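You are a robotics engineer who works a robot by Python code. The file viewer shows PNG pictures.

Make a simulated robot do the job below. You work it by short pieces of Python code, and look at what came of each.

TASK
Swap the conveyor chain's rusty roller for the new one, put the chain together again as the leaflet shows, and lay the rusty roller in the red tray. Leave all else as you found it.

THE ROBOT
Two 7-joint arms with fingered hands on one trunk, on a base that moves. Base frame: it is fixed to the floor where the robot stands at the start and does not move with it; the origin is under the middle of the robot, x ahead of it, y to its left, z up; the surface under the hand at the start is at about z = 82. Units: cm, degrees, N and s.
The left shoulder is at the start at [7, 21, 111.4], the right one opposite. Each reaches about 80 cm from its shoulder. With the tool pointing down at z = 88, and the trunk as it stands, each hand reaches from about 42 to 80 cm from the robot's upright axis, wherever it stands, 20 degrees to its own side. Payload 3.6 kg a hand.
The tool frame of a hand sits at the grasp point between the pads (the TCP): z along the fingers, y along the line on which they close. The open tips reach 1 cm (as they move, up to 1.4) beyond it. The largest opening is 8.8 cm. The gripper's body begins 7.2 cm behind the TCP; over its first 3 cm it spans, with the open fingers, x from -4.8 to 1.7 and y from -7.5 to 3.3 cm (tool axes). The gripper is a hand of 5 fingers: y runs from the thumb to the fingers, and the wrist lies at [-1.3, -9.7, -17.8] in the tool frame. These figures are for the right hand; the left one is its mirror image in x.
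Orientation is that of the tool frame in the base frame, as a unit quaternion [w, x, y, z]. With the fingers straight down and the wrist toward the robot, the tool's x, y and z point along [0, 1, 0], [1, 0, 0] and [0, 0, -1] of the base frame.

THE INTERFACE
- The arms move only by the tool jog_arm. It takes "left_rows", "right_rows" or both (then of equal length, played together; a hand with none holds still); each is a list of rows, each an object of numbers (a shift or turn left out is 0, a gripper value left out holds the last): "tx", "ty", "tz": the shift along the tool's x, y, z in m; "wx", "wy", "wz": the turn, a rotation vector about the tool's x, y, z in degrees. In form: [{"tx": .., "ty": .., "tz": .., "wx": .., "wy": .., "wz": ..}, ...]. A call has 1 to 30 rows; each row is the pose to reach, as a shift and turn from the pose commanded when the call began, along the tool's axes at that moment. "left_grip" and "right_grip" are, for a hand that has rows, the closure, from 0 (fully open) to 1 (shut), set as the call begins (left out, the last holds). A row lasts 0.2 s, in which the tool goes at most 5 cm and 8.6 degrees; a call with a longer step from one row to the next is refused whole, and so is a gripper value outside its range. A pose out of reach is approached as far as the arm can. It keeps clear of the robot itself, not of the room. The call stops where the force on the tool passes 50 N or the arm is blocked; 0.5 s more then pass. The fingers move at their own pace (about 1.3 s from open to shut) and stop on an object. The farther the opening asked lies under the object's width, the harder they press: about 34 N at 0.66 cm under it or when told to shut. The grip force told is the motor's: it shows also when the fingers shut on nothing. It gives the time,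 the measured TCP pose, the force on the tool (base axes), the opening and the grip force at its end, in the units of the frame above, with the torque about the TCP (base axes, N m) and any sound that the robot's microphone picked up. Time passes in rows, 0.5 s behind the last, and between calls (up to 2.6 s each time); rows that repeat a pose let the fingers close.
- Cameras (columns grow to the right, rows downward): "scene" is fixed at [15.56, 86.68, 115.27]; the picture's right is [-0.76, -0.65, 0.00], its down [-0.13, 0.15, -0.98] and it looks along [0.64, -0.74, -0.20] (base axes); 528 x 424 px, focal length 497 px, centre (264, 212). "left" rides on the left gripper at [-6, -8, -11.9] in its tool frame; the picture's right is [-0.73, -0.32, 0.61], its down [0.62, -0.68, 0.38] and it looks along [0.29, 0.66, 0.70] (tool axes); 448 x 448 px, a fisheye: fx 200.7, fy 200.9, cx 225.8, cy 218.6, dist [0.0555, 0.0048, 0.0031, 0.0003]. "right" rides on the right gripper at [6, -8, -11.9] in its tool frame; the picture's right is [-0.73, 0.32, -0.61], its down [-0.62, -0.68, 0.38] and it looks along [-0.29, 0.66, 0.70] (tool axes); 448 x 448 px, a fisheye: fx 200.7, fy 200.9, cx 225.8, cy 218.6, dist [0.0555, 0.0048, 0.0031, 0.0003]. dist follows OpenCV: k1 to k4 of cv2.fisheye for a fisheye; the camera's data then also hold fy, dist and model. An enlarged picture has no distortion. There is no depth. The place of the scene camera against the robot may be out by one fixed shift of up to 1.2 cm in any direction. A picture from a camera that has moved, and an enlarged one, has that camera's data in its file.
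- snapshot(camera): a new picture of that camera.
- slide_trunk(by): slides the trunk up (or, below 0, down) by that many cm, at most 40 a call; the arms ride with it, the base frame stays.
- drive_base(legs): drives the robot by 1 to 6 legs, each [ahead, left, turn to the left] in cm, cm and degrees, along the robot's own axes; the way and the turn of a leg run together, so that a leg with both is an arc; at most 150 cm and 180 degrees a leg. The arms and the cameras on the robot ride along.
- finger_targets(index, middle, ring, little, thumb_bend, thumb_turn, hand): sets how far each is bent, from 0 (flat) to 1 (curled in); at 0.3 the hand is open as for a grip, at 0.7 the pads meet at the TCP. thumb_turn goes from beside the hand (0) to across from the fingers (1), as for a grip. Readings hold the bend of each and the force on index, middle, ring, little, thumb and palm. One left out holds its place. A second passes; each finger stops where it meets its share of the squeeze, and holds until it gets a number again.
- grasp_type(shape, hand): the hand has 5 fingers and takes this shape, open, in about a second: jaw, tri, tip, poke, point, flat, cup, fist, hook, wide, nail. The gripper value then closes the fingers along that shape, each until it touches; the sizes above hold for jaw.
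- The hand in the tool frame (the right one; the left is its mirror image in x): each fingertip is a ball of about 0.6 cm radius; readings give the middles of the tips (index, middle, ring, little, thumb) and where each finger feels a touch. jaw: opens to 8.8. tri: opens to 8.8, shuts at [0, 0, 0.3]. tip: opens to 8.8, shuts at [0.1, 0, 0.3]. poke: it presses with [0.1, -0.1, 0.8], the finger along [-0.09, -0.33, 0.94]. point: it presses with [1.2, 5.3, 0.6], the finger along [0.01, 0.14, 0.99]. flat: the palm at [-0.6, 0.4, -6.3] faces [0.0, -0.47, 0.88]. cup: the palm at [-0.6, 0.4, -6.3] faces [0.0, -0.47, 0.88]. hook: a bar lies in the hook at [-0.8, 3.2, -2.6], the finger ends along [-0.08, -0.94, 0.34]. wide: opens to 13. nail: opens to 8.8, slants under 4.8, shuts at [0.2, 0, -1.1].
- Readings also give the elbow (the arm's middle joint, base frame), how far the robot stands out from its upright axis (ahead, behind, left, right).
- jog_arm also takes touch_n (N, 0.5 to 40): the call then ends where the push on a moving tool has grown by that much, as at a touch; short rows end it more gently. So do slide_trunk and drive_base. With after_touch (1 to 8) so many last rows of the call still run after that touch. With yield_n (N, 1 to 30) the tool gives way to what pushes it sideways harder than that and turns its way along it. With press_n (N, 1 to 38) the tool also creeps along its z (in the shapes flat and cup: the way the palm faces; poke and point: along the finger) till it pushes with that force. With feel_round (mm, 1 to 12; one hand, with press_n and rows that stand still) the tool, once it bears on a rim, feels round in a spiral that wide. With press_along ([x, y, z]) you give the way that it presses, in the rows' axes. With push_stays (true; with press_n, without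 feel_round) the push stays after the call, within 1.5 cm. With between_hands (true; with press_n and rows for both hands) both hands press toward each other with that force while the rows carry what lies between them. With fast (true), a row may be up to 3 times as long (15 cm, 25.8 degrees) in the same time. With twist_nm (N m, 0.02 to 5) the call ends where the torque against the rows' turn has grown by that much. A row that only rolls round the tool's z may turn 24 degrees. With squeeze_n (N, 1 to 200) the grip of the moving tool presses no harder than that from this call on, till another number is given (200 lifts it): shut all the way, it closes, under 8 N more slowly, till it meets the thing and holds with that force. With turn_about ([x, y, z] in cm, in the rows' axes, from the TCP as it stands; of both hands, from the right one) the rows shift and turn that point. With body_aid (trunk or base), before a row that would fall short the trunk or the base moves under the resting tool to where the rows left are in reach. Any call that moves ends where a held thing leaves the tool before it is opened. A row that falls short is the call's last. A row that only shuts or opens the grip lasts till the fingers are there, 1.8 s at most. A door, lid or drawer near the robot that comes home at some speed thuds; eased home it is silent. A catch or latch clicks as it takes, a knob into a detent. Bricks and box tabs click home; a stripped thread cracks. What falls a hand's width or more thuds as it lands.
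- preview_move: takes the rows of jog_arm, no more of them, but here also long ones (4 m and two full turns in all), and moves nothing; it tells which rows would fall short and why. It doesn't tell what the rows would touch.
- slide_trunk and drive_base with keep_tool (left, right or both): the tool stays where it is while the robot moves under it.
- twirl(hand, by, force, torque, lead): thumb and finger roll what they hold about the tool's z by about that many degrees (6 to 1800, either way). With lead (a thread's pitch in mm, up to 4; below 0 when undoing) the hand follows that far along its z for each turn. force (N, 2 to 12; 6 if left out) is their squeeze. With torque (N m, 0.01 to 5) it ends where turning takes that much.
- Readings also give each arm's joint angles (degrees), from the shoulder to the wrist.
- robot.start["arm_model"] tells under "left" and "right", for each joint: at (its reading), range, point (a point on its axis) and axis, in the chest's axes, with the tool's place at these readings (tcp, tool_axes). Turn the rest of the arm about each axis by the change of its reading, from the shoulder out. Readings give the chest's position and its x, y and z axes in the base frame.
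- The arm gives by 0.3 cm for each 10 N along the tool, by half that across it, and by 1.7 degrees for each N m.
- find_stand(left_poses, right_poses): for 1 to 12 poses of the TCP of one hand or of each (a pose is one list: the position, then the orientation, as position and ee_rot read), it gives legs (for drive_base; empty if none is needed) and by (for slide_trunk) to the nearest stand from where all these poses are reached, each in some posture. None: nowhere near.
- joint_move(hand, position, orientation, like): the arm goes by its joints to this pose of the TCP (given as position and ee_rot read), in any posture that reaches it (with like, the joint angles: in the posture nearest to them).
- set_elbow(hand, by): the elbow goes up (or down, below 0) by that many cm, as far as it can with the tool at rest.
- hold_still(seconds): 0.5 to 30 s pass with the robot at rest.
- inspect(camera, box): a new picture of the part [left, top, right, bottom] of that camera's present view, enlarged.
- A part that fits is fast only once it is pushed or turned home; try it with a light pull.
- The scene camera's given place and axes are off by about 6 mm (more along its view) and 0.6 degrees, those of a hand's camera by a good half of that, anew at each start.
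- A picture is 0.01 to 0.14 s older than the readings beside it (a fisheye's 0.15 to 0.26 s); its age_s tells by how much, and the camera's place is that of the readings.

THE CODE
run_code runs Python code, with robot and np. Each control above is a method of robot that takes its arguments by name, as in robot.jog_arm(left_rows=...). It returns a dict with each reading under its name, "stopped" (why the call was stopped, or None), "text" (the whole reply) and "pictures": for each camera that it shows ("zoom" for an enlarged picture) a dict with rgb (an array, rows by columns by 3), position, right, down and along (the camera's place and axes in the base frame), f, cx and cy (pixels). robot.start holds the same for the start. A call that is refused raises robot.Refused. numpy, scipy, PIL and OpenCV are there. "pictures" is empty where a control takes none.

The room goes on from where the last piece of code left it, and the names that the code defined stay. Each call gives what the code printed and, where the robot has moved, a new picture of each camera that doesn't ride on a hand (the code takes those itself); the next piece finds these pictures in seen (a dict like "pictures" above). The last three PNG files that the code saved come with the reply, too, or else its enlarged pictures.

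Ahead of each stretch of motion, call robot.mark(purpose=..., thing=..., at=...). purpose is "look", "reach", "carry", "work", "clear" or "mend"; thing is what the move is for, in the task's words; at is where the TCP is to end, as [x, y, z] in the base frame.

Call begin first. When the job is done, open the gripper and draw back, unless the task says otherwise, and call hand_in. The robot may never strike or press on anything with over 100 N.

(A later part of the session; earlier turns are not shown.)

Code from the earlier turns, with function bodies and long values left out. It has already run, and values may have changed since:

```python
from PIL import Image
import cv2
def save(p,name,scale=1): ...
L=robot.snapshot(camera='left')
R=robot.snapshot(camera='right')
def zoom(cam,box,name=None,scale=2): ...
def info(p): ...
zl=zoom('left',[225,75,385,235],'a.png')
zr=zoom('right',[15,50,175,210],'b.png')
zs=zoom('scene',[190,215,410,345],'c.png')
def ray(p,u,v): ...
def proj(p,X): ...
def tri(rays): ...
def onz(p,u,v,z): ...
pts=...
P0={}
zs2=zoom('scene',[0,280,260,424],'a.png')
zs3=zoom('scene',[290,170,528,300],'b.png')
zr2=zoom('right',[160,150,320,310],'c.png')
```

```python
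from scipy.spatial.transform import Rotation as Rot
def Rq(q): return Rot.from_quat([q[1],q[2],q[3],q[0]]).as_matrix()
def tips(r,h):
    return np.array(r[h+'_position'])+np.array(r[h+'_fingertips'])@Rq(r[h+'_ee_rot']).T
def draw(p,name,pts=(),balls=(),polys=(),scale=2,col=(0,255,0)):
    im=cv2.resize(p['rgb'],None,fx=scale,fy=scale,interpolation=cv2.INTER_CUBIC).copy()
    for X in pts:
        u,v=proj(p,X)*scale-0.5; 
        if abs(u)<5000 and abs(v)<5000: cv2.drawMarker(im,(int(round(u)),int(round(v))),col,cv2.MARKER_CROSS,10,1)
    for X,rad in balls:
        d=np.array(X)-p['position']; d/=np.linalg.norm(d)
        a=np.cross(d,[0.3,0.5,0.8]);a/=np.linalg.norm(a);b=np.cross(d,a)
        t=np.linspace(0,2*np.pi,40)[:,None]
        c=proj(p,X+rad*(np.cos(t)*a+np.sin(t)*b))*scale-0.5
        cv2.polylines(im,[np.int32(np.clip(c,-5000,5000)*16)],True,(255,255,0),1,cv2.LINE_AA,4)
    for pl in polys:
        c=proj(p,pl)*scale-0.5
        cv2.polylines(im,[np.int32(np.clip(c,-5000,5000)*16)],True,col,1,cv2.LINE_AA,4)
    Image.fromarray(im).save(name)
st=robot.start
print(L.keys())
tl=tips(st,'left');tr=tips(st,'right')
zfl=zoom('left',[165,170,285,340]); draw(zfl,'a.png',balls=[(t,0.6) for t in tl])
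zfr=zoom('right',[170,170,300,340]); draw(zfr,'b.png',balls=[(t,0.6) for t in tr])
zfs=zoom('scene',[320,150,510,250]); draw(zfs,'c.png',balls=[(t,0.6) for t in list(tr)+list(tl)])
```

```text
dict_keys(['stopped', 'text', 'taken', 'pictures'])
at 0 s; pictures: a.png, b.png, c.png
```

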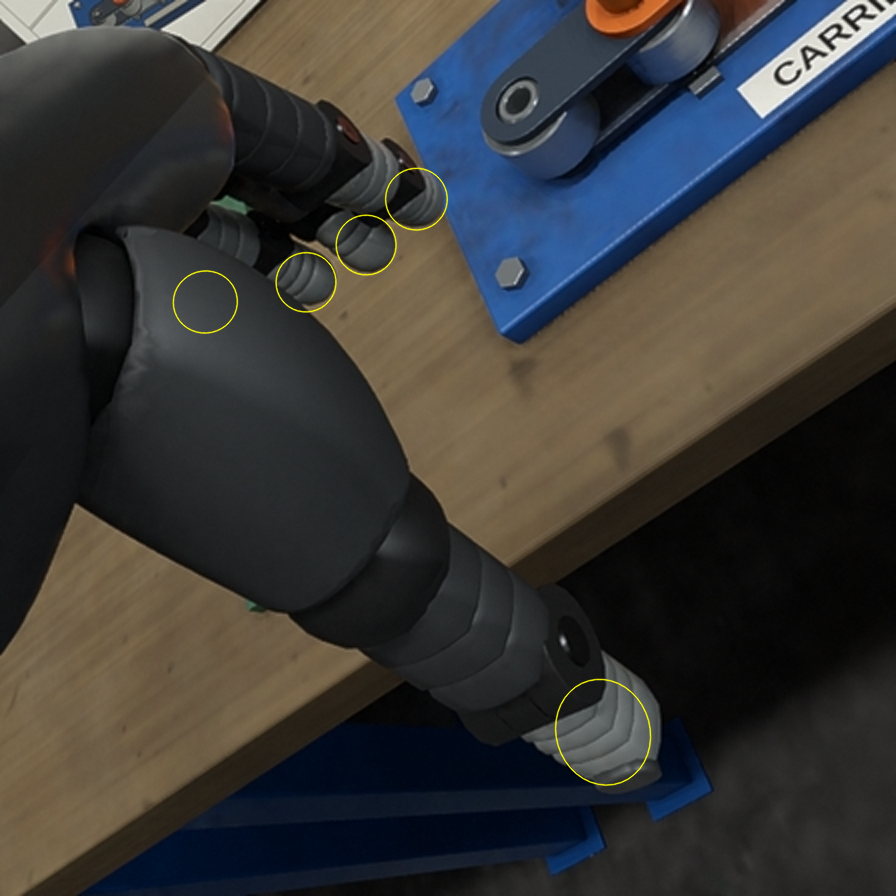

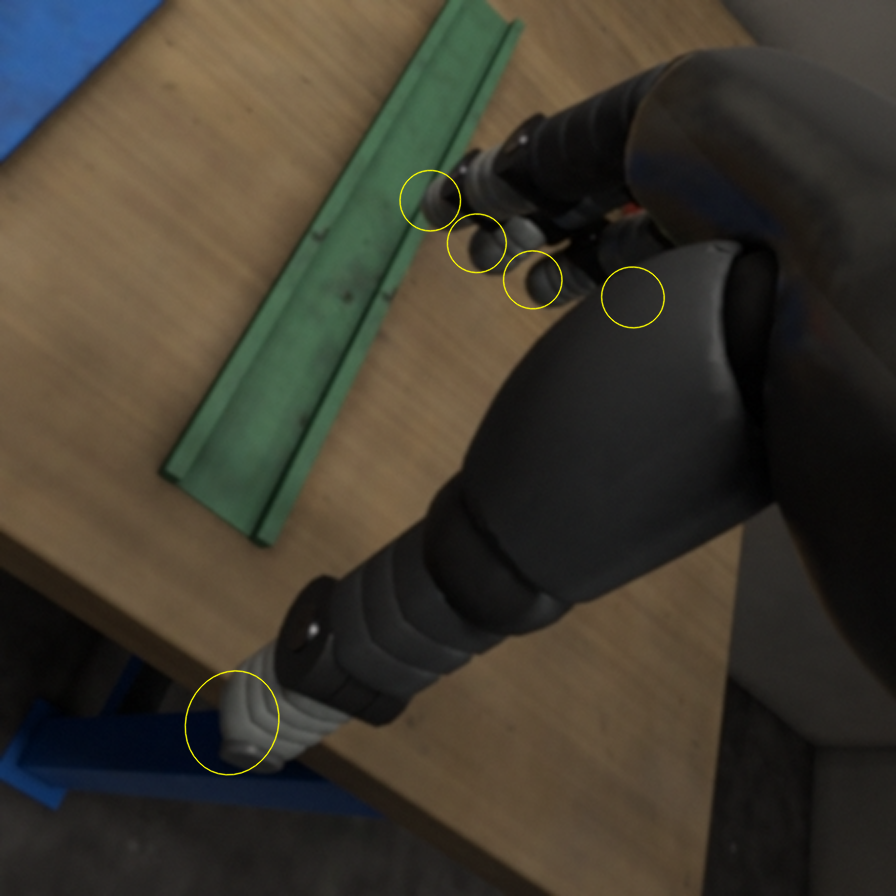

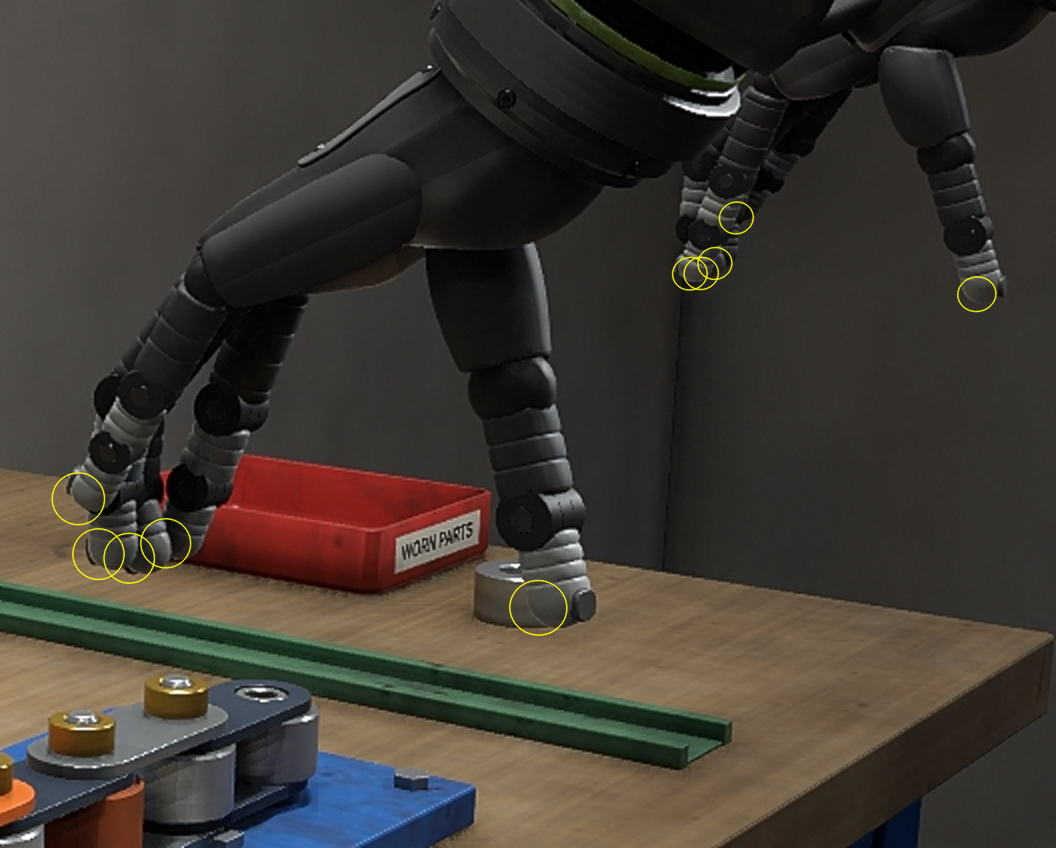

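```python
from scipy.optimize import least_squares
CAL={c:np.zeros(6) for c in ['left','right','scene']}
def cor(p,cam,c=None):
    c=CAL[cam] if c is None else c
    M=np.stack([p['right'],p['down'],p['along']],1).astype(float)
    U,_,Vt=np.linalg.svd(M); M=U@Vt
    M2=M@Rot.from_rotvec(np.radians(c[3:])).as_matrix()
    q=dict(p); q['position']=np.array(p['position'])+M@c[:3]; q['right'],q['down'],q['along']=M2.T
    return q
OBS=[] # cam,p,name or xyz,u,v,sigma(px)
def add(cam,p,name,u,v,s=2.0,scale=2): OBS.append((cam,{k:x for k,x in p.items() if k!='rgb'},name,u/scale,v/scale,s/scale))
for k,v in pts.items():
    for cam,p,q in zip(['left','right','scene'],[zl,zr,zs],v):
        if q: add(cam,p,k,q[0],q[1],2.0)
add('left',zfl,'boltFL',423,90); add('left',zfl,'boltNL',511,272); add('left',zfl,'b1',517,99)
add('right',zr2,'boltFR',84,81); add('right',zr2,'cFR',131,100)
for t,q in zip(tl[:3],[(417,199),(366,243),(306,281)]): add('left',zfl,t,*q,4)
add('left',zfl,tl[4],604,732,10)
for t,q in zip(tr[:3],[(452,202),(498,246),(555,281)]): add('right',zfr,t,*q,4)
add('right',zfr,tr[4],277,720,10)
for t,q in zip(tl,[(184,533),(145,547),(112,547),(91,490),(556,598)]): add('scene',zfs,t,*q,5)
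add('scene',zfs,tr[4],981,285,4); add('scene',zfs,tr[0],696,266,4)
# rails
add('right',zr2,'rrNL',109,627,3); add('scene',zs3,'rrNL',679,543,3)
add('right',zr2,'rrFL',440,90,3); add('scene',zs3,'rrFL',66,407,3)
add('right',zr2,'rrFR',497,147,3); add('scene',zs3,'rrFR',118,394,3)
add('scene',zs2,'boltFL',873,347,2)
PTS={}
CH=np.array([64.,14.5,-1.3,5.8,89.,87.3]) # x,y,yaw,pitch,z pin top,z bush top
def chainpt(i,z,ch=None,off=(0,0)):
    ch=CH if ch is None else ch
    a=np.radians(ch[2]); ey=np.array([-np.sin(a),np.cos(a)]); ex=np.array([np.cos(a),np.sin(a)])
    xy=ch[:2]+ey*((3.5-i)*ch[3]+off[1])+ex*off[0]
    return np.array([xy[0],xy[1],z])
def solve(verbose=True):
    global CH
    names=sorted({o[2] for o in OBS if isinstance(o[2],str)}-{'p2','p3','p4','p5','b1','b6'})
    for n in names:
        if n not in PTS:
            rs=[ray(o[1],o[3],o[4]) for o in OBS if isinstance(o[2],str) and o[2]==n]
            PTS[n]=tri(rs)[0]
    cams=['left','right','scene']
    x0=np.concatenate([CAL[c] for c in cams]+[CH]+[PTS[n] for n in names])
    def un(x):
        cal={c:x[6*i:6*i+6] for i,c in enumerate(cams)}; ch=x[18:24]
        P={n:x[24+3*i:27+3*i] for i,n in enumerate(names)}
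        for i in (2,3,4,5): P['p%d'%i]=chainpt(i,ch[4],ch)
        for i in (1,6): P['b%d'%i]=chainpt(i,ch[5],ch)
        return cal,ch,P
    def res(x):
        cal,ch,P=un(x); out=[]; cache={}
        for cam,p,n,u,v,s in OBS:
            key=(cam,tuple(p['position']),p['f'],p['cx'],p['cy'])
            if key not in cache: cache[key]=cor(p,cam,cal[cam])
            X=P[n] if isinstance(n,str) else n
            out.append((proj(cache[key],X)-[u,v])/s)
        for c in cams:
            out.append(cal[c]/(np.array([.6,.6,.9,.5,.5,.5]) if c=='scene' else np.array([.25,.25,.3,.3,.3,.3])))
        b=[P[n][2] for n in names if n.startswith('bolt')]
        out.append((np.array(b)-np.mean(b))/0.03)
        return np.concatenate(out)
    s=least_squares(res,x0,loss='soft_l1',f_scale=2)
    cal,CH,P=un(s.x); CAL.update(cal); PTS.update(P)
    if verbose:
        for c in cams: print(c,CAL[c].round(2))
        print('CH',CH.round(3)); 
        for n in sorted(PTS): print(n,PTS[n].round(2))
        r=s.fun[:2*len(OBS)].reshape(-1,2); print('rms',np.sqrt((r**2).mean()).round(2))
        for o,e in zip(OBS,r):
            if np.abs(e).max()>2.5: print('out',o[0],o[2],e.round(1))
        C=np.linalg.inv(s.jac.T@s.jac); print('sd CH',np.sqrt(np.diag(C))[18:24].round(3))
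solve()
```

```text
left [ 0.03  0.06 -0.06  0.15 -0.05  0.2 ]
right [-0.4  -0.06 -0.39 -0.05 -0.25 -0.11]
scene [-0.42  0.17 -0.13 -0.03  0.03  0.11]
CH [63.562 14.81  -1.265  5.791 89.18  87.499]
b1 [63.88 29.28 87.5 ]
b6 [63.24  0.34 87.5 ]
boltFL [72.61 33.73 84.11]
boltFR [71.78 -4.5  84.11]
boltNL [60.26 34.01 84.11]
boltNR [59.36 -4.17 84.1 ]
cFR [73.37 -6.24 83.56]
p2 [63.75 23.49 89.18]
p3 [63.63 17.7  89.18]
p4 [63.5  11.92 89.18]
p5 [63.37  6.13 89.18]
rrFL [ 92.17 -18.23  82.89]
rrFR [ 91.76 -23.    83.01]
rrNL [ 54.39 -17.34  82.36]
wingR [71.73 15.27 88.02]
rms 0.4
sd CH [0.11  0.063 0.188 0.02  0.101 0.112]
at 0 s; pictures: none, as the robot has not moved
```

```python
def circ(c,r,n=48):
    t=np.linspace(0,2*np.pi,n,endpoint=False); return np.array(c)+r*np.stack([np.cos(t),np.sin(t),0*t],1)
def stadium(a,b,r):
    a=np.array(a);b=np.array(b); d=b-a; an=np.arctan2(d[1],d[0])
    t=np.linspace(-np.pi/2,np.pi/2,24)+an
    e=np.stack([np.cos(t),np.sin(t),0*t],1)
    return np.vstack([b+r*e,a-r*e])
def model():
    pl=[]
    for i in (2,3,4,5):
        pl+= [circ(chainpt(i,89.0),1.0),circ(chainpt(i,88.0),1.0),circ(chainpt(i,CH[4]),0.3)]
    for i in (1,3,4): pl+=[circ(chainpt(i,87.0),1.9),circ(chainpt(i,84.6),1.9)]
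    pl+=[stadium(chainpt(4,88.0),chainpt(5,88.0),1.65),stadium(chainpt(1,87.5),chainpt(2,87.5),1.65),stadium(chainpt(2,88.0),chainpt(3,88.0),1.65)]
    return pl
za=zoom('scene',[252,245,340,316]); draw(cor(za,'scene'),'a.png',polys=model())
zb=zoom('scene',[305,235,385,299]); draw(cor(zb,'scene'),'b.png',polys=model())
zc=zoom('left',[245,110,325,190]); draw(cor(zc,'left'),'c.png',polys=model())
S=cor(zs2,'scene')
for n,u,v,z in [('L rail near outer bottom',807,742,82),('L rail near inner bottom',932,672,82),('far outer bottom',260,429,82),('leaflet L',106,420,82),('leaflet R',885,182,82),('jig FL bottom',815,396,82),('edge',860,848,82),('edge',1056,722,82)]:
    print(n,onz(S,u/2,v/2,z).round(2))
S=cor(zs3,'scene')
for n,u,v,z in [('roller bottom front',548,431,82),('tray near corner',430,403,82),('tray right',522,368,82),('tray left',275,378,82),('table corner',973,437,82),('jig NR bottom',512,587,82)]:
    print(n,onz(S,u/2,v/2,z).round(2))
```

```text
L rail near outer bottom [55.95 52.31 82.  ]
L rail near inner bottom [55.87 47.28 82.  ]
far outer bottom [88.55 51.78 82.  ]
leaflet L [94.03 55.34 82.  ]
leaflet R [93.42 12.99 82.  ]
jig FL bottom [74.36 35.37 82.  ]
edge [51.18 54.71 82.  ]
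edge [51.18 46.86 82.  ]
roller bottom front [ 69.09 -35.14  82.  ]
tray near corner [ 77.71 -36.97  82.  ]
tray right [ 77.63 -49.93  82.  ]
tray left [ 88.69 -36.66  82.  ]
table corner [ 49.47 -50.01  82.  ]
jig NR bottom [57.91 -6.58 82.  ]
at 0 s; pictures: a.png, b.png, c.png
```

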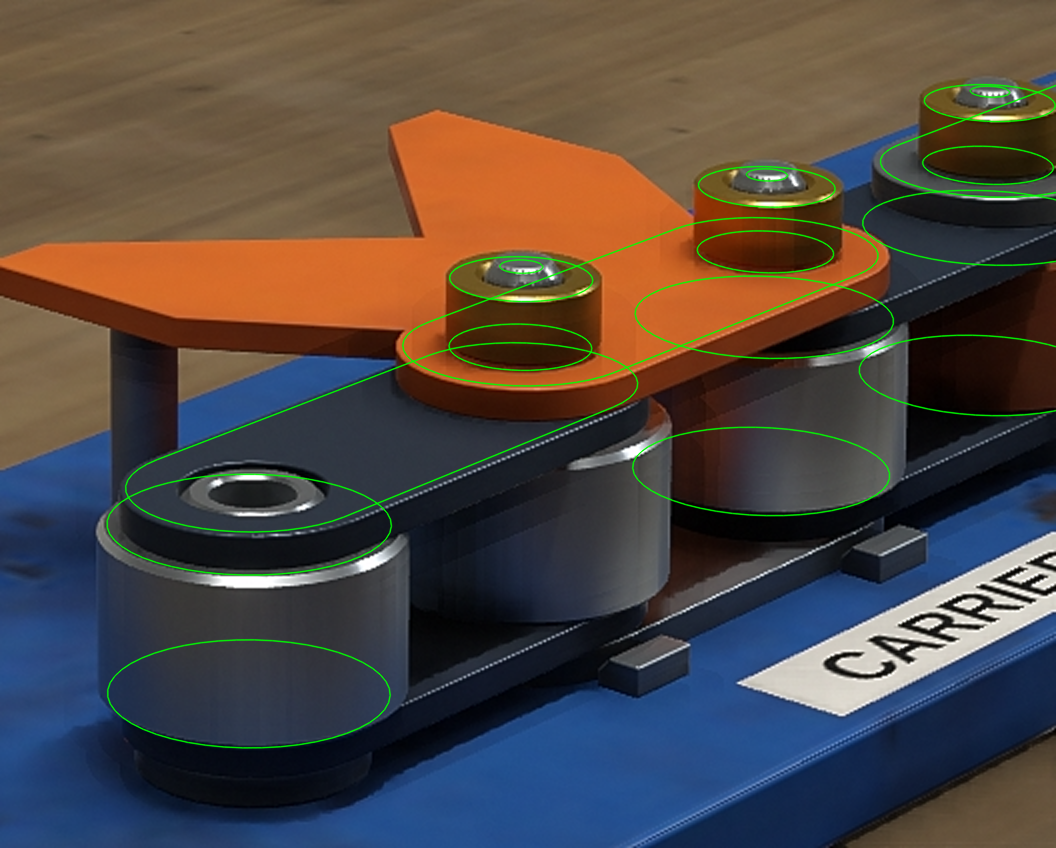

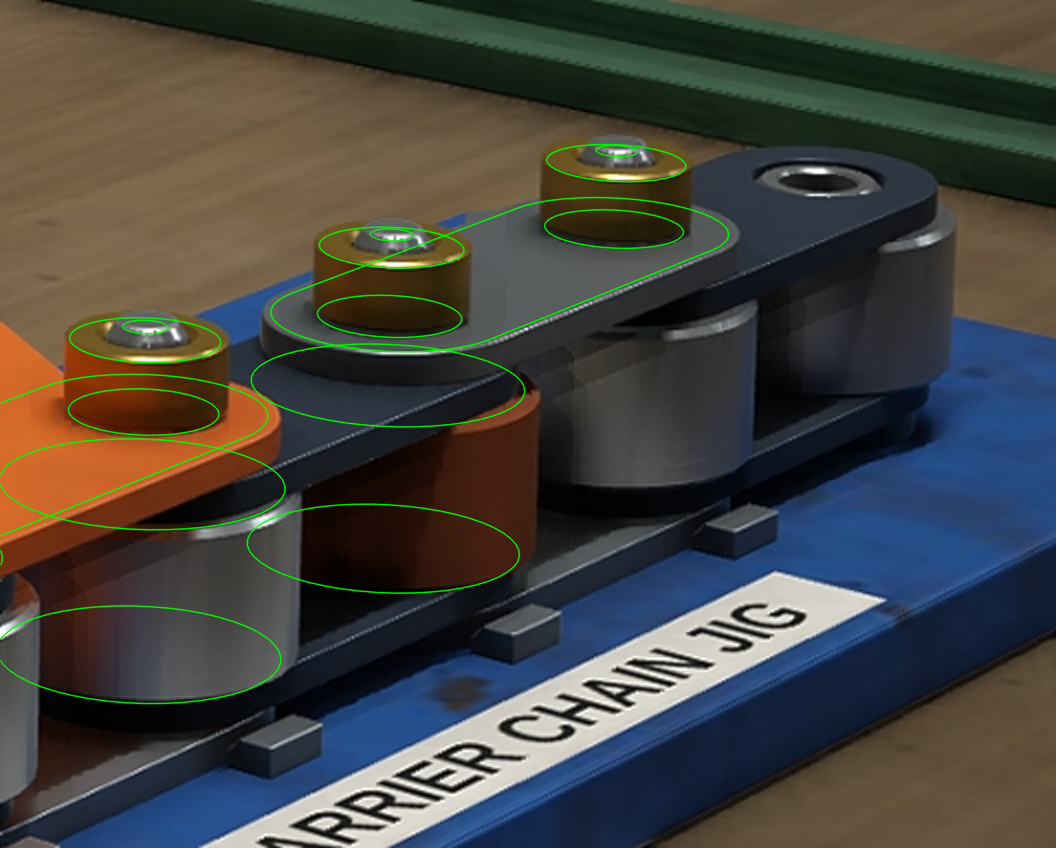

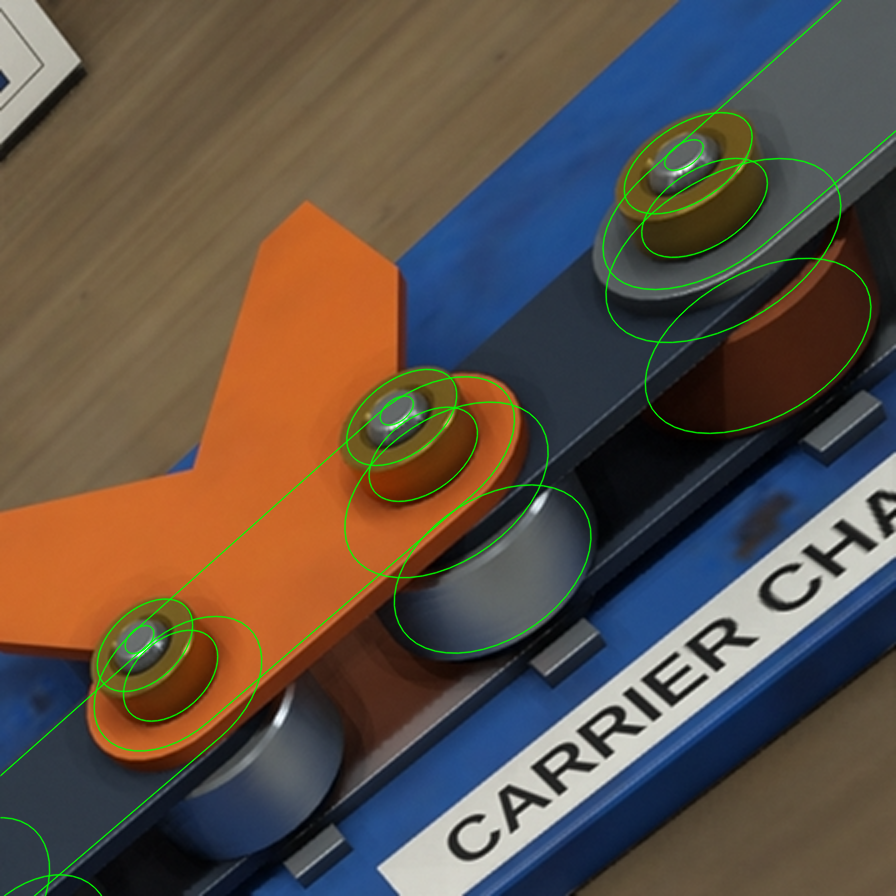

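```python
def Rdown(yaw=0.):
    return Rot.from_euler('z',yaw,degrees=True).as_matrix()@np.array([[0,1,0],[1,0,0],[0,0,-1.]]).T
def qof(R):
    q=Rot.from_matrix(R).as_quat(); return [float(q[3]),float(q[0]),float(q[1]),float(q[2])]
def pose(p,yaw=0): return [float(x) for x in p]+qof(Rdown(yaw))
lp=[pose(p,-1.3) for p in [(63.8,23.5,88.8),(63.4,6.1,88.8),(63.4,6.1,93),(58,41,82.8),(76,41,82.8),(62,49.7,83.5),(72,49.7,83.5),(72,49.7,93)]]
rp=[pose((63.5,11.9,86.3),20),pose((63.5,11.9,94),20),pose((70.5,-36.7,83.6),0),pose((82,-42,84),0),pose((82,-42,92),0)]
r=robot.find_stand(left_poses=lp,right_poses=rp); print(r['text'])
AM=st['arm_model']
def fk(h,q):
    m=AM[h]; R=np.eye(3); t=np.zeros(3); pts=[]
    for i in range(7):
        a=np.array(m['axis'][i]); a/=np.linalg.norm(a); p=np.array(m['point'][i])
        pts.append(R@p+t)
        Ri=Rot.from_rotvec(a*np.radians(q[i]-m['at'][i])).as_matrix()
        t=R@(p-Ri@p)+t; R=R@Ri
    return R@np.array(m['tcp'])+t, R@np.array(m['tool_axes']).T, pts
def ik(h,p,R,q0):
    rg=np.array(AM[h]['range']); mid=rg.mean(1); hw=(rg[:,1]-rg[:,0])/2
    def f(q):
        pp,RR,_=fk(h,q)
        return np.concatenate([(pp-p)*3,Rot.from_matrix(RR@R.T).as_rotvec()*100,((q-mid)/hw)**3*1.0,(q-q0)*0.002])
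    s=least_squares(f,np.clip(q0,rg[:,0]+.5,rg[:,1]-.5),bounds=(rg[:,0],rg[:,1]),max_nfev=60)
    return s.x,np.linalg.norm(s.fun[:6]),np.min(np.minimum(s.x-rg[:,0],rg[:,1]-s.x))
for bx,by,bz in [(12,-6,0),(15,-6,0),(15,-3,5)]:
    print('stand',bx,by,bz)
    for h,ps in (('left',lp),('right',rp)):
        for P in ps:
            q,e,mg=ik(h,np.array(P[:3])-[bx+.35,by,111.46+bz],Rq(P[3:]),np.array(AM[h]['at']))
            print(' ',h,P[:3],q.round(0),round(e,2),round(mg))
```

```text
legs: [[22.5, 0.0, 0.0]]
by: 0.0
stand 12 -6 0
  left [63.8, 23.5, 88.8] [-46. 125.  24. 116.  58. -35.  74.] 0.01 20
  left [63.4, 6.1, 88.8] [-63. 146.  47. 118.  55. -53.  98.] 0.03 1
  left [63.4, 6.1, 93.0] [-57. 145.  49. 119.  62. -54.  93.] 0.03 2
  left [58.0, 41.0, 82.8] [-22.  78.  12. 103.  68. -47.  13.] 0.01 34
  left [76.0, 41.0, 82.8] [ 63.  54. -62.  55.  77. -49.  -5.] 0.0 32
  left [62.0, 49.7, 83.5] [ 22.  79. -29.  78.  89. -45. -12.] 0.0 36
  left [72.0, 49.7, 83.5] [ 60.  59. -55.  46.  87. -51. -24.] 0.01 30
  left [72.0, 49.7, 93.0] [ 79.  64. -73.  51.  92. -58. -18.] 0.01 23
  right [63.5, 11.9, 86.3] [  92.   -8. -106.   78.   58.  -62.   79.] 0.01 15
  right [63.5, 11.9, 94.0] [ 105.   -7. -107.   80.   71.  -62.   77.] 0.01 16
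  right [70.5, -36.7, 83.6] [ 73.  61. -86.  96.  54. -52.  47.] 0.0 29
  right [82.0, -42.0, 84.0] [ 74.  41. -77.  51.  72. -48.  13.] 0.0 33
  right [82.0, -42.0, 92.0] [ 86.  44. -86.  56.  78. -54.  14.] 0.0 27
stand 15 -6 0
  left [63.8, 23.5, 88.8] [-41. 121.  20. 122.  53. -37.  77.] 0.01 22
  left [63.4, 6.1, 88.8] [-61. 145.  46. 125.  52. -56. 103.] 0.03 2
  left [63.4, 6.1, 93.0] [-55. 144.  48. 126.  60. -56.  98.] 0.03 3
  left [58.0, 41.0, 82.8] [-30.  68.  26. 109.  65. -54.   8.] 0.01 27
  left [76.0, 41.0, 82.8] [ 58.  61. -61.  66.  76. -48.   1.] 0.0 33
  left [62.0, 49.7, 83.5] [  2.  88. -19.  84.  97. -36. -11.] 0.0 45
  left [72.0, 49.7, 83.5] [ 53.  66. -52.  58.  87. -50. -18.] 0.0 31
  left [72.0, 49.7, 93.0] [ 76.  72. -70.  63.  91. -57. -14.] 0.01 24
  right [63.5, 11.9, 86.3] [  95.   -8. -109.   85.   58.  -63.   86.] 0.01 15
  right [63.5, 11.9, 94.0] [ 108.   -7. -108.   87.   71.  -62.   84.] 0.01 16
  right [70.5, -36.7, 83.6] [ 72.  65. -86. 104.  51. -53.  51.] 0.0 28
  right [82.0, -42.0, 84.0] [ 74.  49. -80.  65.  69. -48.  21.] 0.0 33
  right [82.0, -42.0, 92.0] [ 87.  51. -88.  68.  76. -54.  22.] 0.0 27
stand 15 -3 5
  left [63.8, 23.5, 88.8] [-54. 128.  24. 122.  38. -38.  95.] 0.02 12
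  left [63.4, 6.1, 88.8] [-66. 147.  45. 124.  45. -55. 109.] 8.39 0
  left [63.4, 6.1, 93.0] [-66. 147.  52. 124.  52. -60. 104.] 2.05 0
  left [58.0, 41.0, 82.8] [-27.  69.  12. 110.  56. -46.  18.] 0.01 34
  left [76.0, 41.0, 82.8] [ 50.  57. -56.  67.  68. -44.   6.] 0.0 37
  left [62.0, 49.7, 83.5] [  2.  82. -21.  87.  84. -34.  -3.] 0.0 47
  left [72.0, 49.7, 83.5] [ 43.  63. -46.  62.  81. -45. -13.] 0.0 36
  left [72.0, 49.7, 93.0] [ 61.  71. -61.  69.  85. -52.  -7.] 0.0 29
  right [63.5, 11.9, 86.3] [  87.   -2. -110.   88.   48.  -63.   87.] 0.01 18
  right [63.5, 11.9, 94.0] [ 102.   -2. -110.   92.   62.  -62.   88.] 0.01 19
  right [70.5, -36.7, 83.6] [ 59.  65. -78.  98.  49. -47.  46.] 0.0 34
  right [82.0, -42.0, 84.0] [ 65.  46. -72.  55.  70. -43.  11.] 0.0 38
  right [82.0, -42.0, 92.0] [ 77.  51. -81.  62.  75. -50.  15.] 0.0 31
at 0 s; pictures: scene
```

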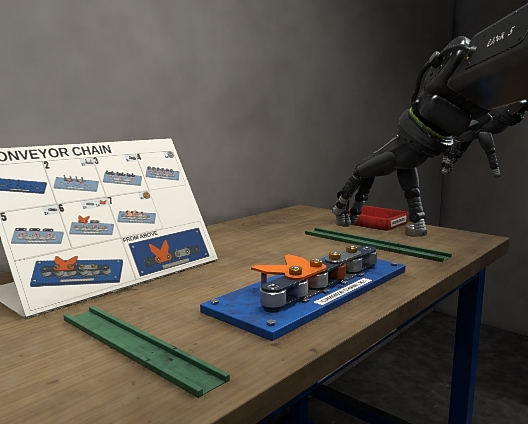

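```python
import time
seeds={'left':[np.array(AM['left']['at']),np.array([80,40,-80,100,60,-60,60.])],'right':[np.array(AM['right']['at']),np.array([-14,110,20,130,77,-57,56.])]}
lp2=[pose(p,-1.3) for p in [(63.8,23.5,88.8),(63.4,6.1,88.8),(63.5,14.8,87.3),(58,41,82.8),(72,49.7,83.5)]]
rp2=[pose((63.5,11.9,86.3),25),pose((63.5,11.9,88.8),0),pose((63.4,6.1,88.8),0),pose((62,-19.8,83.5),0),pose((70.5,-36.7,83.6),0),pose((83,-42,84),-10),pose((83,-42,92),-10)]
t0=time.time()
for bx,by,bz in [(14,0,0),(18,0,0),(14,0,-5)]:
    print('stand',bx,by,bz)
    for h,ps in (('left',lp2),('right',rp2)):
        for P in ps:
            s=''
            for sd in seeds[h]:
                q,e,mg=ik(h,np.array(P[:3])-[bx+.35,by,111.46+bz],Rq(P[3:]),sd)
                s+=f' | {q.round(0)} {e:.2f} {mg:.0f}'
            print(' ',h,P[:3],s)
print(time.time()-t0)
R0=cor(R['pictures']['right'],'right'); L0=cor(L['pictures']['left'],'left')
print([onz(R0,u/2,v/2,20).round(1) for u,v in [(20,618),(100,680),(160,740),(150,790)]],[onz(L0,u/2,v/2,20).round(1) for u,v in [(806,670),(880,590),(820,730)]])
```

```text
stand 14 0 0
  left [63.8, 23.5, 88.8]  | [-50. 130.  30. 123.  51. -42.  88.] 0.02 16 | [  90.   66. -100.  123.   51.  -64.   67.] 0.01 17
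  left [63.4, 6.1, 88.8]  | [-66. 147.  55. 122.  55. -60. 101.] 8.48 0 | [ 109.   28. -121.  118.   54.  -65.  101.] 0.01 16
  left [63.5, 14.8, 87.3]  | [-61. 142.  42. 123.  49. -52. 101.] 0.03 5 | [  99.   48. -113.  123.   47.  -66.   87.] 0.02 15
  left [58.0, 41.0, 82.8]  | [-27.  75.  15. 117.  57. -51.  27.] 0.01 27 | [ 37.  93. -60. 117.  57. -37.  41.] 0.00 27
  left [72.0, 49.7, 83.5]  | [ 54.  67. -57.  71.  79. -48.  -2.] 0.00 33 | [ 60.  69. -67.  71.  82. -45.  -1.] 0.00 36
  right [63.5, 11.9, 86.3]  | [  95.    5. -109.   95.   55.  -60.   81.] 0.01 21 | [-66. 147.  59. 123.  53. -42.  85.] 47.67 0
  right [63.5, 11.9, 88.8]  | [ 108.   -6. -118.   92.   69.  -66.  107.] 0.01 15 | [-66. 147.  64. 125.  58. -58. 103.] 52.85 0
  right [63.4, 6.1, 88.8]  | [ 111.    3. -120.  103.   65.  -65.  109.] 0.01 16 | [-66. 147.  62. 124.  57. -59. 102.] 38.40 0
  right [62.0, -19.8, 83.5]  | [  84.   59. -104.  125.   39.  -66.   81.] 0.02 15 | [-62. 137.  33. 125.  37. -48. 106.] 0.03 4
  right [70.5, -36.7, 83.6]  | [ 67.  69. -79.  96.  59. -49.  37.] 0.00 32 | [-57. 128.  21.  96.  64. -20.  64.] 0.02 9
  right [83.0, -42.0, 84.0]  | [ 74.  44. -77.  49.  69. -48.  18.] 0.00 33 | [-66. 147.  12.  65. 135. -13.  17.] 10.02 0
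  right [83.0, -42.0, 92.0]  | [ 86.  47. -86.  53.  76. -54.  20.] 0.00 27 | [-66. 146.  22.  54. 136. -29.  10.] 0.15 0
stand 18 0 0
  left [63.8, 23.5, 88.8]  | [-45. 126.  26. 132.  46. -46.  92.] 0.02 12 | [  89.   71. -100.  132.   48.  -66.   70.] 0.02 12
  left [63.4, 6.1, 88.8]  | [-66. 147.  56. 129.  52. -65. 107.] 6.65 0 | [ 113.   27. -124.  127.   53.  -67.  110.] 0.02 14
  left [63.5, 14.8, 87.3]  | [-59. 141.  40. 132.  45. -56. 108.] 0.03 6 | [ 102.   50. -117.  132.   44.  -69.   93.] 0.02 12
  left [58.0, 41.0, 82.8]  | [-36.  63.  29. 123.  55. -58.  20.] 0.01 21 | [ 35. 100. -64. 123.  51. -31.  48.] 0.01 21
  left [72.0, 49.7, 83.5]  | [ 42.  75. -48.  82.  78. -46.   3.] 0.00 35 | [ 54.  77. -64.  82.  81. -43.   4.] 0.00 38
  right [63.5, 11.9, 86.3]  | [  99.    4. -112.  103.   53.  -61.   90.] 0.01 20 | [-66. 147.  59. 128.  52. -45.  89.] 45.78 0
  right [63.5, 11.9, 88.8]  | [ 112.   -8. -119.  100.   70.  -67.  115.] 0.02 14 | [-66. 147.  65. 129.  58. -61. 106.] 51.41 0
  right [63.4, 6.1, 88.8]  | [ 115.    1. -122.  110.   65.  -65.  118.] 0.01 16 | [-66. 147.  63. 130.  57. -63. 106.] 36.89 0
  right [62.0, -19.8, 83.5]  | [  84.   63. -106.  133.   35.  -69.   85.] 0.03 11 | [-60. 134.  30. 133.  32. -53. 111.] 0.03 6
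  right [70.5, -36.7, 83.6]  | [ 63.  75. -77. 106.  56. -49.  42.] 0.00 32 | [-51. 122.  16. 106.  53. -23.  72.] 0.02 15
  right [83.0, -42.0, 84.0]  | [ 73.  55. -80.  67.  66. -49.  29.] 0.00 32 | [-66. 147.   9.  67. 140. -11.  13.] 0.67 0
  right [83.0, -42.0, 92.0]  | [ 87.  57. -89.  70.  72. -55.  28.] 0.00 26 | [-61. 134.  32.  70. 104. -32.  29.] 0.03 5
stand 14 0 -5
  left [63.8, 23.5, 88.8]  | [-42. 128.  31. 124.  63. -45.  78.] 0.01 19 | [ 103.   66. -105.  124.   60.  -66.   65.] 0.01 15
  left [63.4, 6.1, 88.8]  | [-66. 147.  64. 121.  62. -67.  95.] 3.22 0 | [ 117.   29. -120.  119.   63.  -64.   98.] 0.01 17
  left [63.5, 14.8, 87.3]  | [-54. 140.  44. 124.  59. -53.  94.] 0.02 7 | [ 110.   48. -116.  124.   56.  -66.   85.] 0.02 15
  left [58.0, 41.0, 82.8]  | [-29.  76.  26. 119.  63. -59.  25.] 0.01 22 | [ 39.  96. -54. 119.  66. -42.  35.] 0.00 25
  left [72.0, 49.7, 83.5]  | [ 65.  70. -65.  74.  82. -52.   0.] 0.00 29 | [ 71.  71. -73.  74.  84. -50.   0.] 0.00 31
  right [63.5, 11.9, 86.3]  | [ 103.    5. -109.   97.   63.  -59.   80.] 0.01 22 | [-66. 147.  65. 122.  60. -46.  80.] 42.57 0
  right [63.5, 11.9, 88.8]  | [ 116.   -6. -117.   93.   77.  -65.  103.] 0.01 16 | [-66. 147.  70. 124.  63. -62.  99.] 48.86 0
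  right [63.4, 6.1, 88.8]  | [ 118.    4. -119.  103.   73.  -64.  105.] 0.01 17 | [-66. 147.  69. 123.  63. -65.  98.] 34.12 0
  right [62.0, -19.8, 83.5]  | [  97.   60. -109.  128.   48.  -67.   80.] 0.02 14 | [-53. 134.  34. 128.  48. -49.  98.] 0.02 13
  right [70.5, -36.7, 83.6]  | [ 78.  71. -84.  99.  65. -53.  36.] 0.00 28 | [-49. 125.  22.  99.  77. -26.  50.] 0.01 17
  right [83.0, -42.0, 84.0]  | [ 81.  47. -83.  53.  73. -52.  20.] 0.00 29 | [-66. 147.  17.  58. 140. -22.  10.] 2.95 0
  right [83.0, -42.0, 92.0]  | [ 94.  47. -91.  53.  80. -58.  19.] 0.01 23 | [-66. 139.  42.  53. 114. -41.  16.] 0.05 0
7.726610898971558
[array([21.6, 15.9, 20. ]), array([21.4, -3.6, 20. ]), array([ 17.4, -19.5,  20. ]), array([  7.1, -22.4,  20. ])] [array([19.8, 18. , 20. ]), array([23.2, -2.2, 20. ]), array([ 8.5, 21.6, 20. ])]
at 0 s; pictures: none, as the robot has not moved
```

```python
CUR=dict(st)
def upd(r,show=None):
    for k,v in r.items():
        if k not in('pictures','text'): CUR[k]=v
    if r.get('stopped'): print('STOPPED:',r['stopped'])
    for ln in r['text'].split('\n'):
        if 'sound' in ln.lower() or 'click' in ln.lower() or 'thud' in ln.lower(): print('>>',ln)
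    if show:
        for h in ([show] if show in('left','right') else ['left','right']): rep(h)
    return r
def rep(h):
    R_=Rq(CUR[h+'_ee_rot']); e=np.degrees(Rot.from_matrix(R_@Rdown(0).T).as_rotvec())
    print(f"t={CUR['time']} {h} pos",CUR[h+'_position'],'rot',e.round(2),'F',CUR[h+'_contact_force'],'M',CUR[h+'_moment'],'w',CUR[h+'_gripper_width'],'g',CUR[h+'_grasp_force'],'ff',CUR[h+'_finger forces'])
    print('   tips',CUR[h+'_fingertips'],'q',CUR[h+'_joint angles'])
robot.mark(purpose='reach',thing='conveyor chain',at=[57.9,29.8,100.5])
r=upd(robot.drive_base(legs=[[13,0,0]])); print(r['text'])
r=upd(robot.grasp_type(shape='tri',hand='left'),'left')
r=upd(robot.grasp_type(shape='tri',hand='right'),'right')
L1=robot.snapshot(camera='left')['pictures']['left']; R1=robot.snapshot(camera='right')['pictures']['right']
save(L1,'a.png',2); save(R1,'b.png',2)
```

```text
time: 2.1
left_position: [58.13, 29.93, 100.53]
left_ee_rot: [-0.001, 0.707, 0.707, -0.001]
left_contact_force: [-0.9, 0.0, 0.3]
left_moment: [-0.01, 0.01, 0.0]
left_gripper_width: 8.76
left_grasp_force: 0.0
left_shape: jaw
left_bend: [0.3, 0.3, 0.3, 0.3, 0.3, 0.97]
left_finger forces: [0.2, 0.1, 0.0, 0.1, 0.1, 0.1]
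left_fingertips: [[-0.57, 4.88, 0.2], [0.91, 4.99, 0.33], [2.32, 4.97, -0.02], [3.6, 4.75, -1.59], [0.08, -4.95, 0.11]]
left_joint angles: [-14.4, 109.7, 20.7, 130.2, 77.8, -57.6, 55.9]
left_elbow: [25.8, 49.21, 121.94]
right_position: [62.27, -14.76, 102.75]
right_ee_rot: [-0.001, 0.708, 0.707, -0.001]
right_contact_force: [0.2, 0.5, -0.2]
right_moment: [0.04, -0.03, 0.0]
right_gripper_width: 8.77
right_grasp_force: 0.1
right_shape: jaw
right_bend: [0.3, 0.3, 0.3, 0.3, 0.3, 0.97]
right_finger forces: [0.0, 0.0, 0.1, 0.0, 0.1, 0.0]
right_fingertips: [[0.47, 4.87, 0.15], [-0.93, 4.98, 0.28], [-2.34, 5.02, 0.04], [-3.61, 4.81, -1.59], [-0.01, -5.03, 0.12]]
right_joint angles: [110.2, 50.4, -95.1, 122.8, 71.0, -81.0, 74.5]
right_elbow: [41.04, -43.03, 118.72]
trunk travel left (down, up): [-65.0, 29.0]
robot x, y, heading: [13.46, -0.12, -0.1]
stands out: [55.4, 26.7, 57.3, 49.2]
chest position: [13.41, 0.12, 111.42]
chest axes: [[1.0, 0.0, -0.0016], [0.0, 1.0, -0.0005], [0.0016, 0.0005, 1.0]]
t=3.0 left pos [58.24, 29.89, 100.5] rot [0.   0.16 0.  ] F [0.0, 1.3, -0.9] M [-0.02, -0.01, -0.03] w 8.65 g 0.0 ff [0.0, 0.1, 0.0, 0.0, 0.0, 0.0]
   tips [[-0.71, 4.9, 0.19], [0.74, 4.98, 0.32], [2.14, -0.75, -4.29], [3.13, -0.71, -4.68], [0.08, -4.95, 0.11]] q [-14.5, 109.7, 20.7, 130.2, 77.8, -57.6, 55.9]
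t=3.9 right pos [62.34, -14.68, 102.59] rot [-0.16  0.16 -0.08] F [0.4, 0.1, 0.0] M [0.01, -0.01, -0.03] w 8.6 g 0.0 ff [0.0, 0.1, 0.0, 0.0, 0.0, 0.0]
   tips [[0.69, 4.87, 0.28], [-0.74, 5.01, 0.26], [-2.14, -0.67, -4.2], [-3.17, -0.71, -4.67], [-0.01, -5.03, 0.12]] q [110.2, 50.4, -95.1, 122.8, 71.0, -81.0, 74.4]
at 4 s; pictures: scene, a.png, b.png
```

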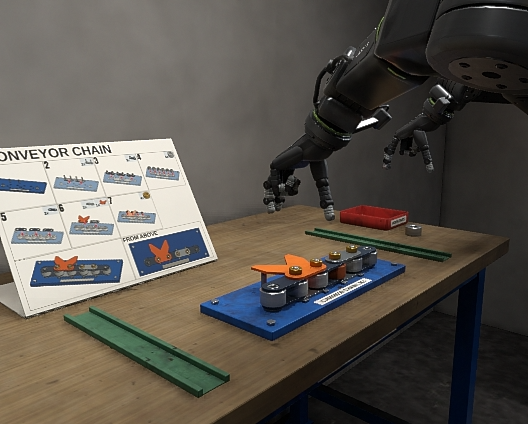

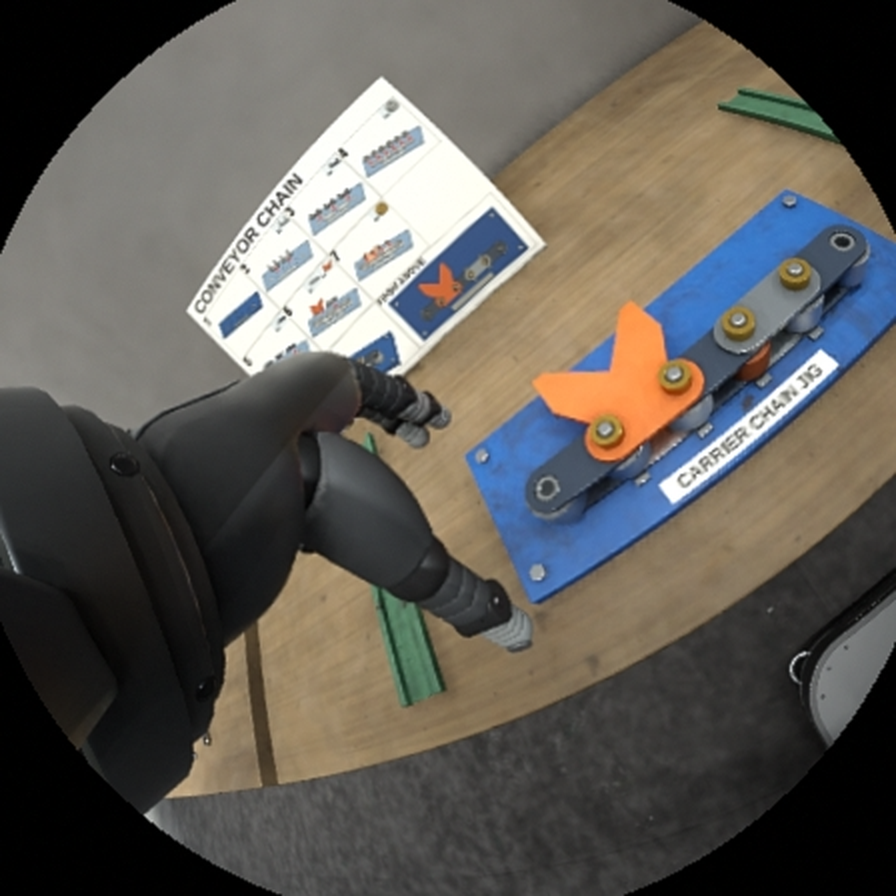

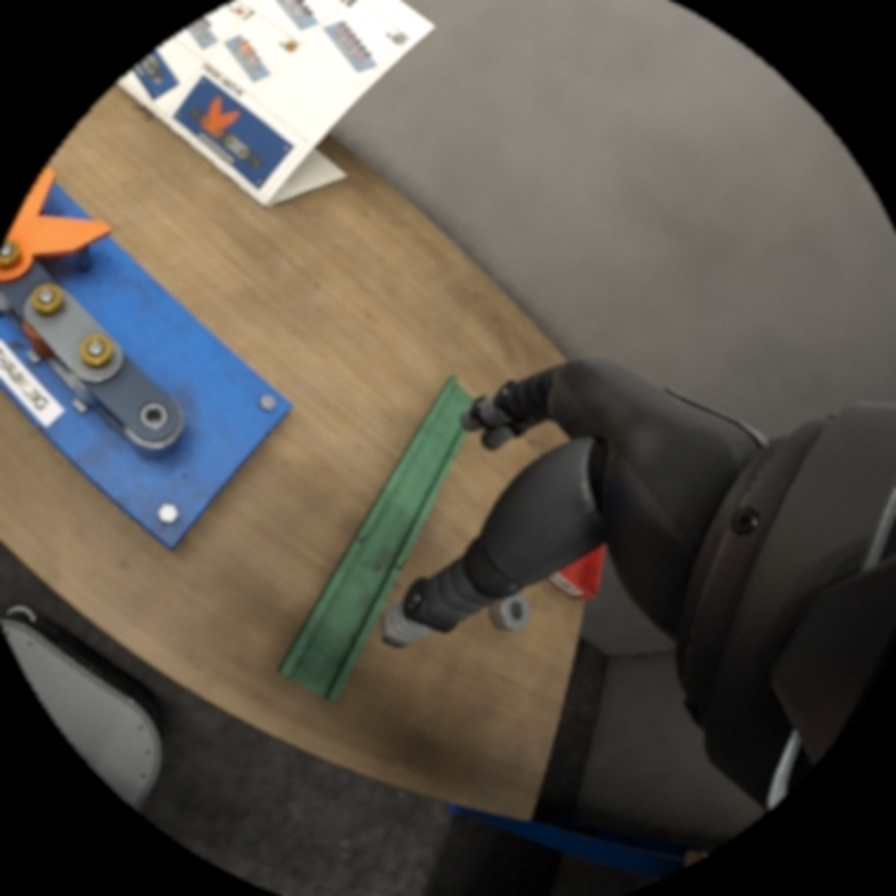

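```python
z1l=zoom('left',[255,140,365,250]); z2l=zoom('left',[345,95,445,195]); z1r=zoom('right',[0,110,150,280])
allp=[PTS[n] for n in PTS]
draw(cor(z1l,'left'),'a.png',pts=allp); draw(cor(z2l,'left'),'b.png',pts=allp); draw(cor(z1r,'right'),'c.png',pts=allp)
for z,c in ((z1l,'left'),(z2l,'left'),(z1r,'right')):
    print(z['f'],{n:(proj(cor(z,c),PTS[n])*2).round(0).tolist() for n in PTS if np.all(np.abs(proj(cor(z,c),PTS[n])-224)<224)})
```

```text
643.4 {'wingR': [445.0, 161.0], 'p2': [330.0, 608.0], 'p3': [602.0, 412.0], 'b1': [129.0, 803.0]}
222.5 {'boltFR': [472.0, 583.0], 'boltNR': [807.0, 631.0], 'cFR': [472.0, 563.0], 'rrFL': [371.0, 419.0], 'rrFR': [438.0, 356.0], 'wingR': [161.0, 789.0], 'p3': [215.0, 876.0], 'p4': [324.0, 797.0], 'p5': [452.0, 704.0], 'b6': [589.0, 630.0]}
169.8 {'boltFL': [46.0, 296.0], 'boltFR': [563.0, 699.0], 'boltNR': [444.0, 807.0], 'cFR': [587.0, 702.0], 'rrFL': [731.0, 676.0], 'rrFR': [753.0, 698.0], 'wingR': [329.0, 488.0], 'p3': [90.0, 462.0], 'p4': [223.0, 554.0], 'p5': [335.0, 632.0], 'b6': [431.0, 709.0]}
at 4 s; pictures: a.png, b.png, c.png
```

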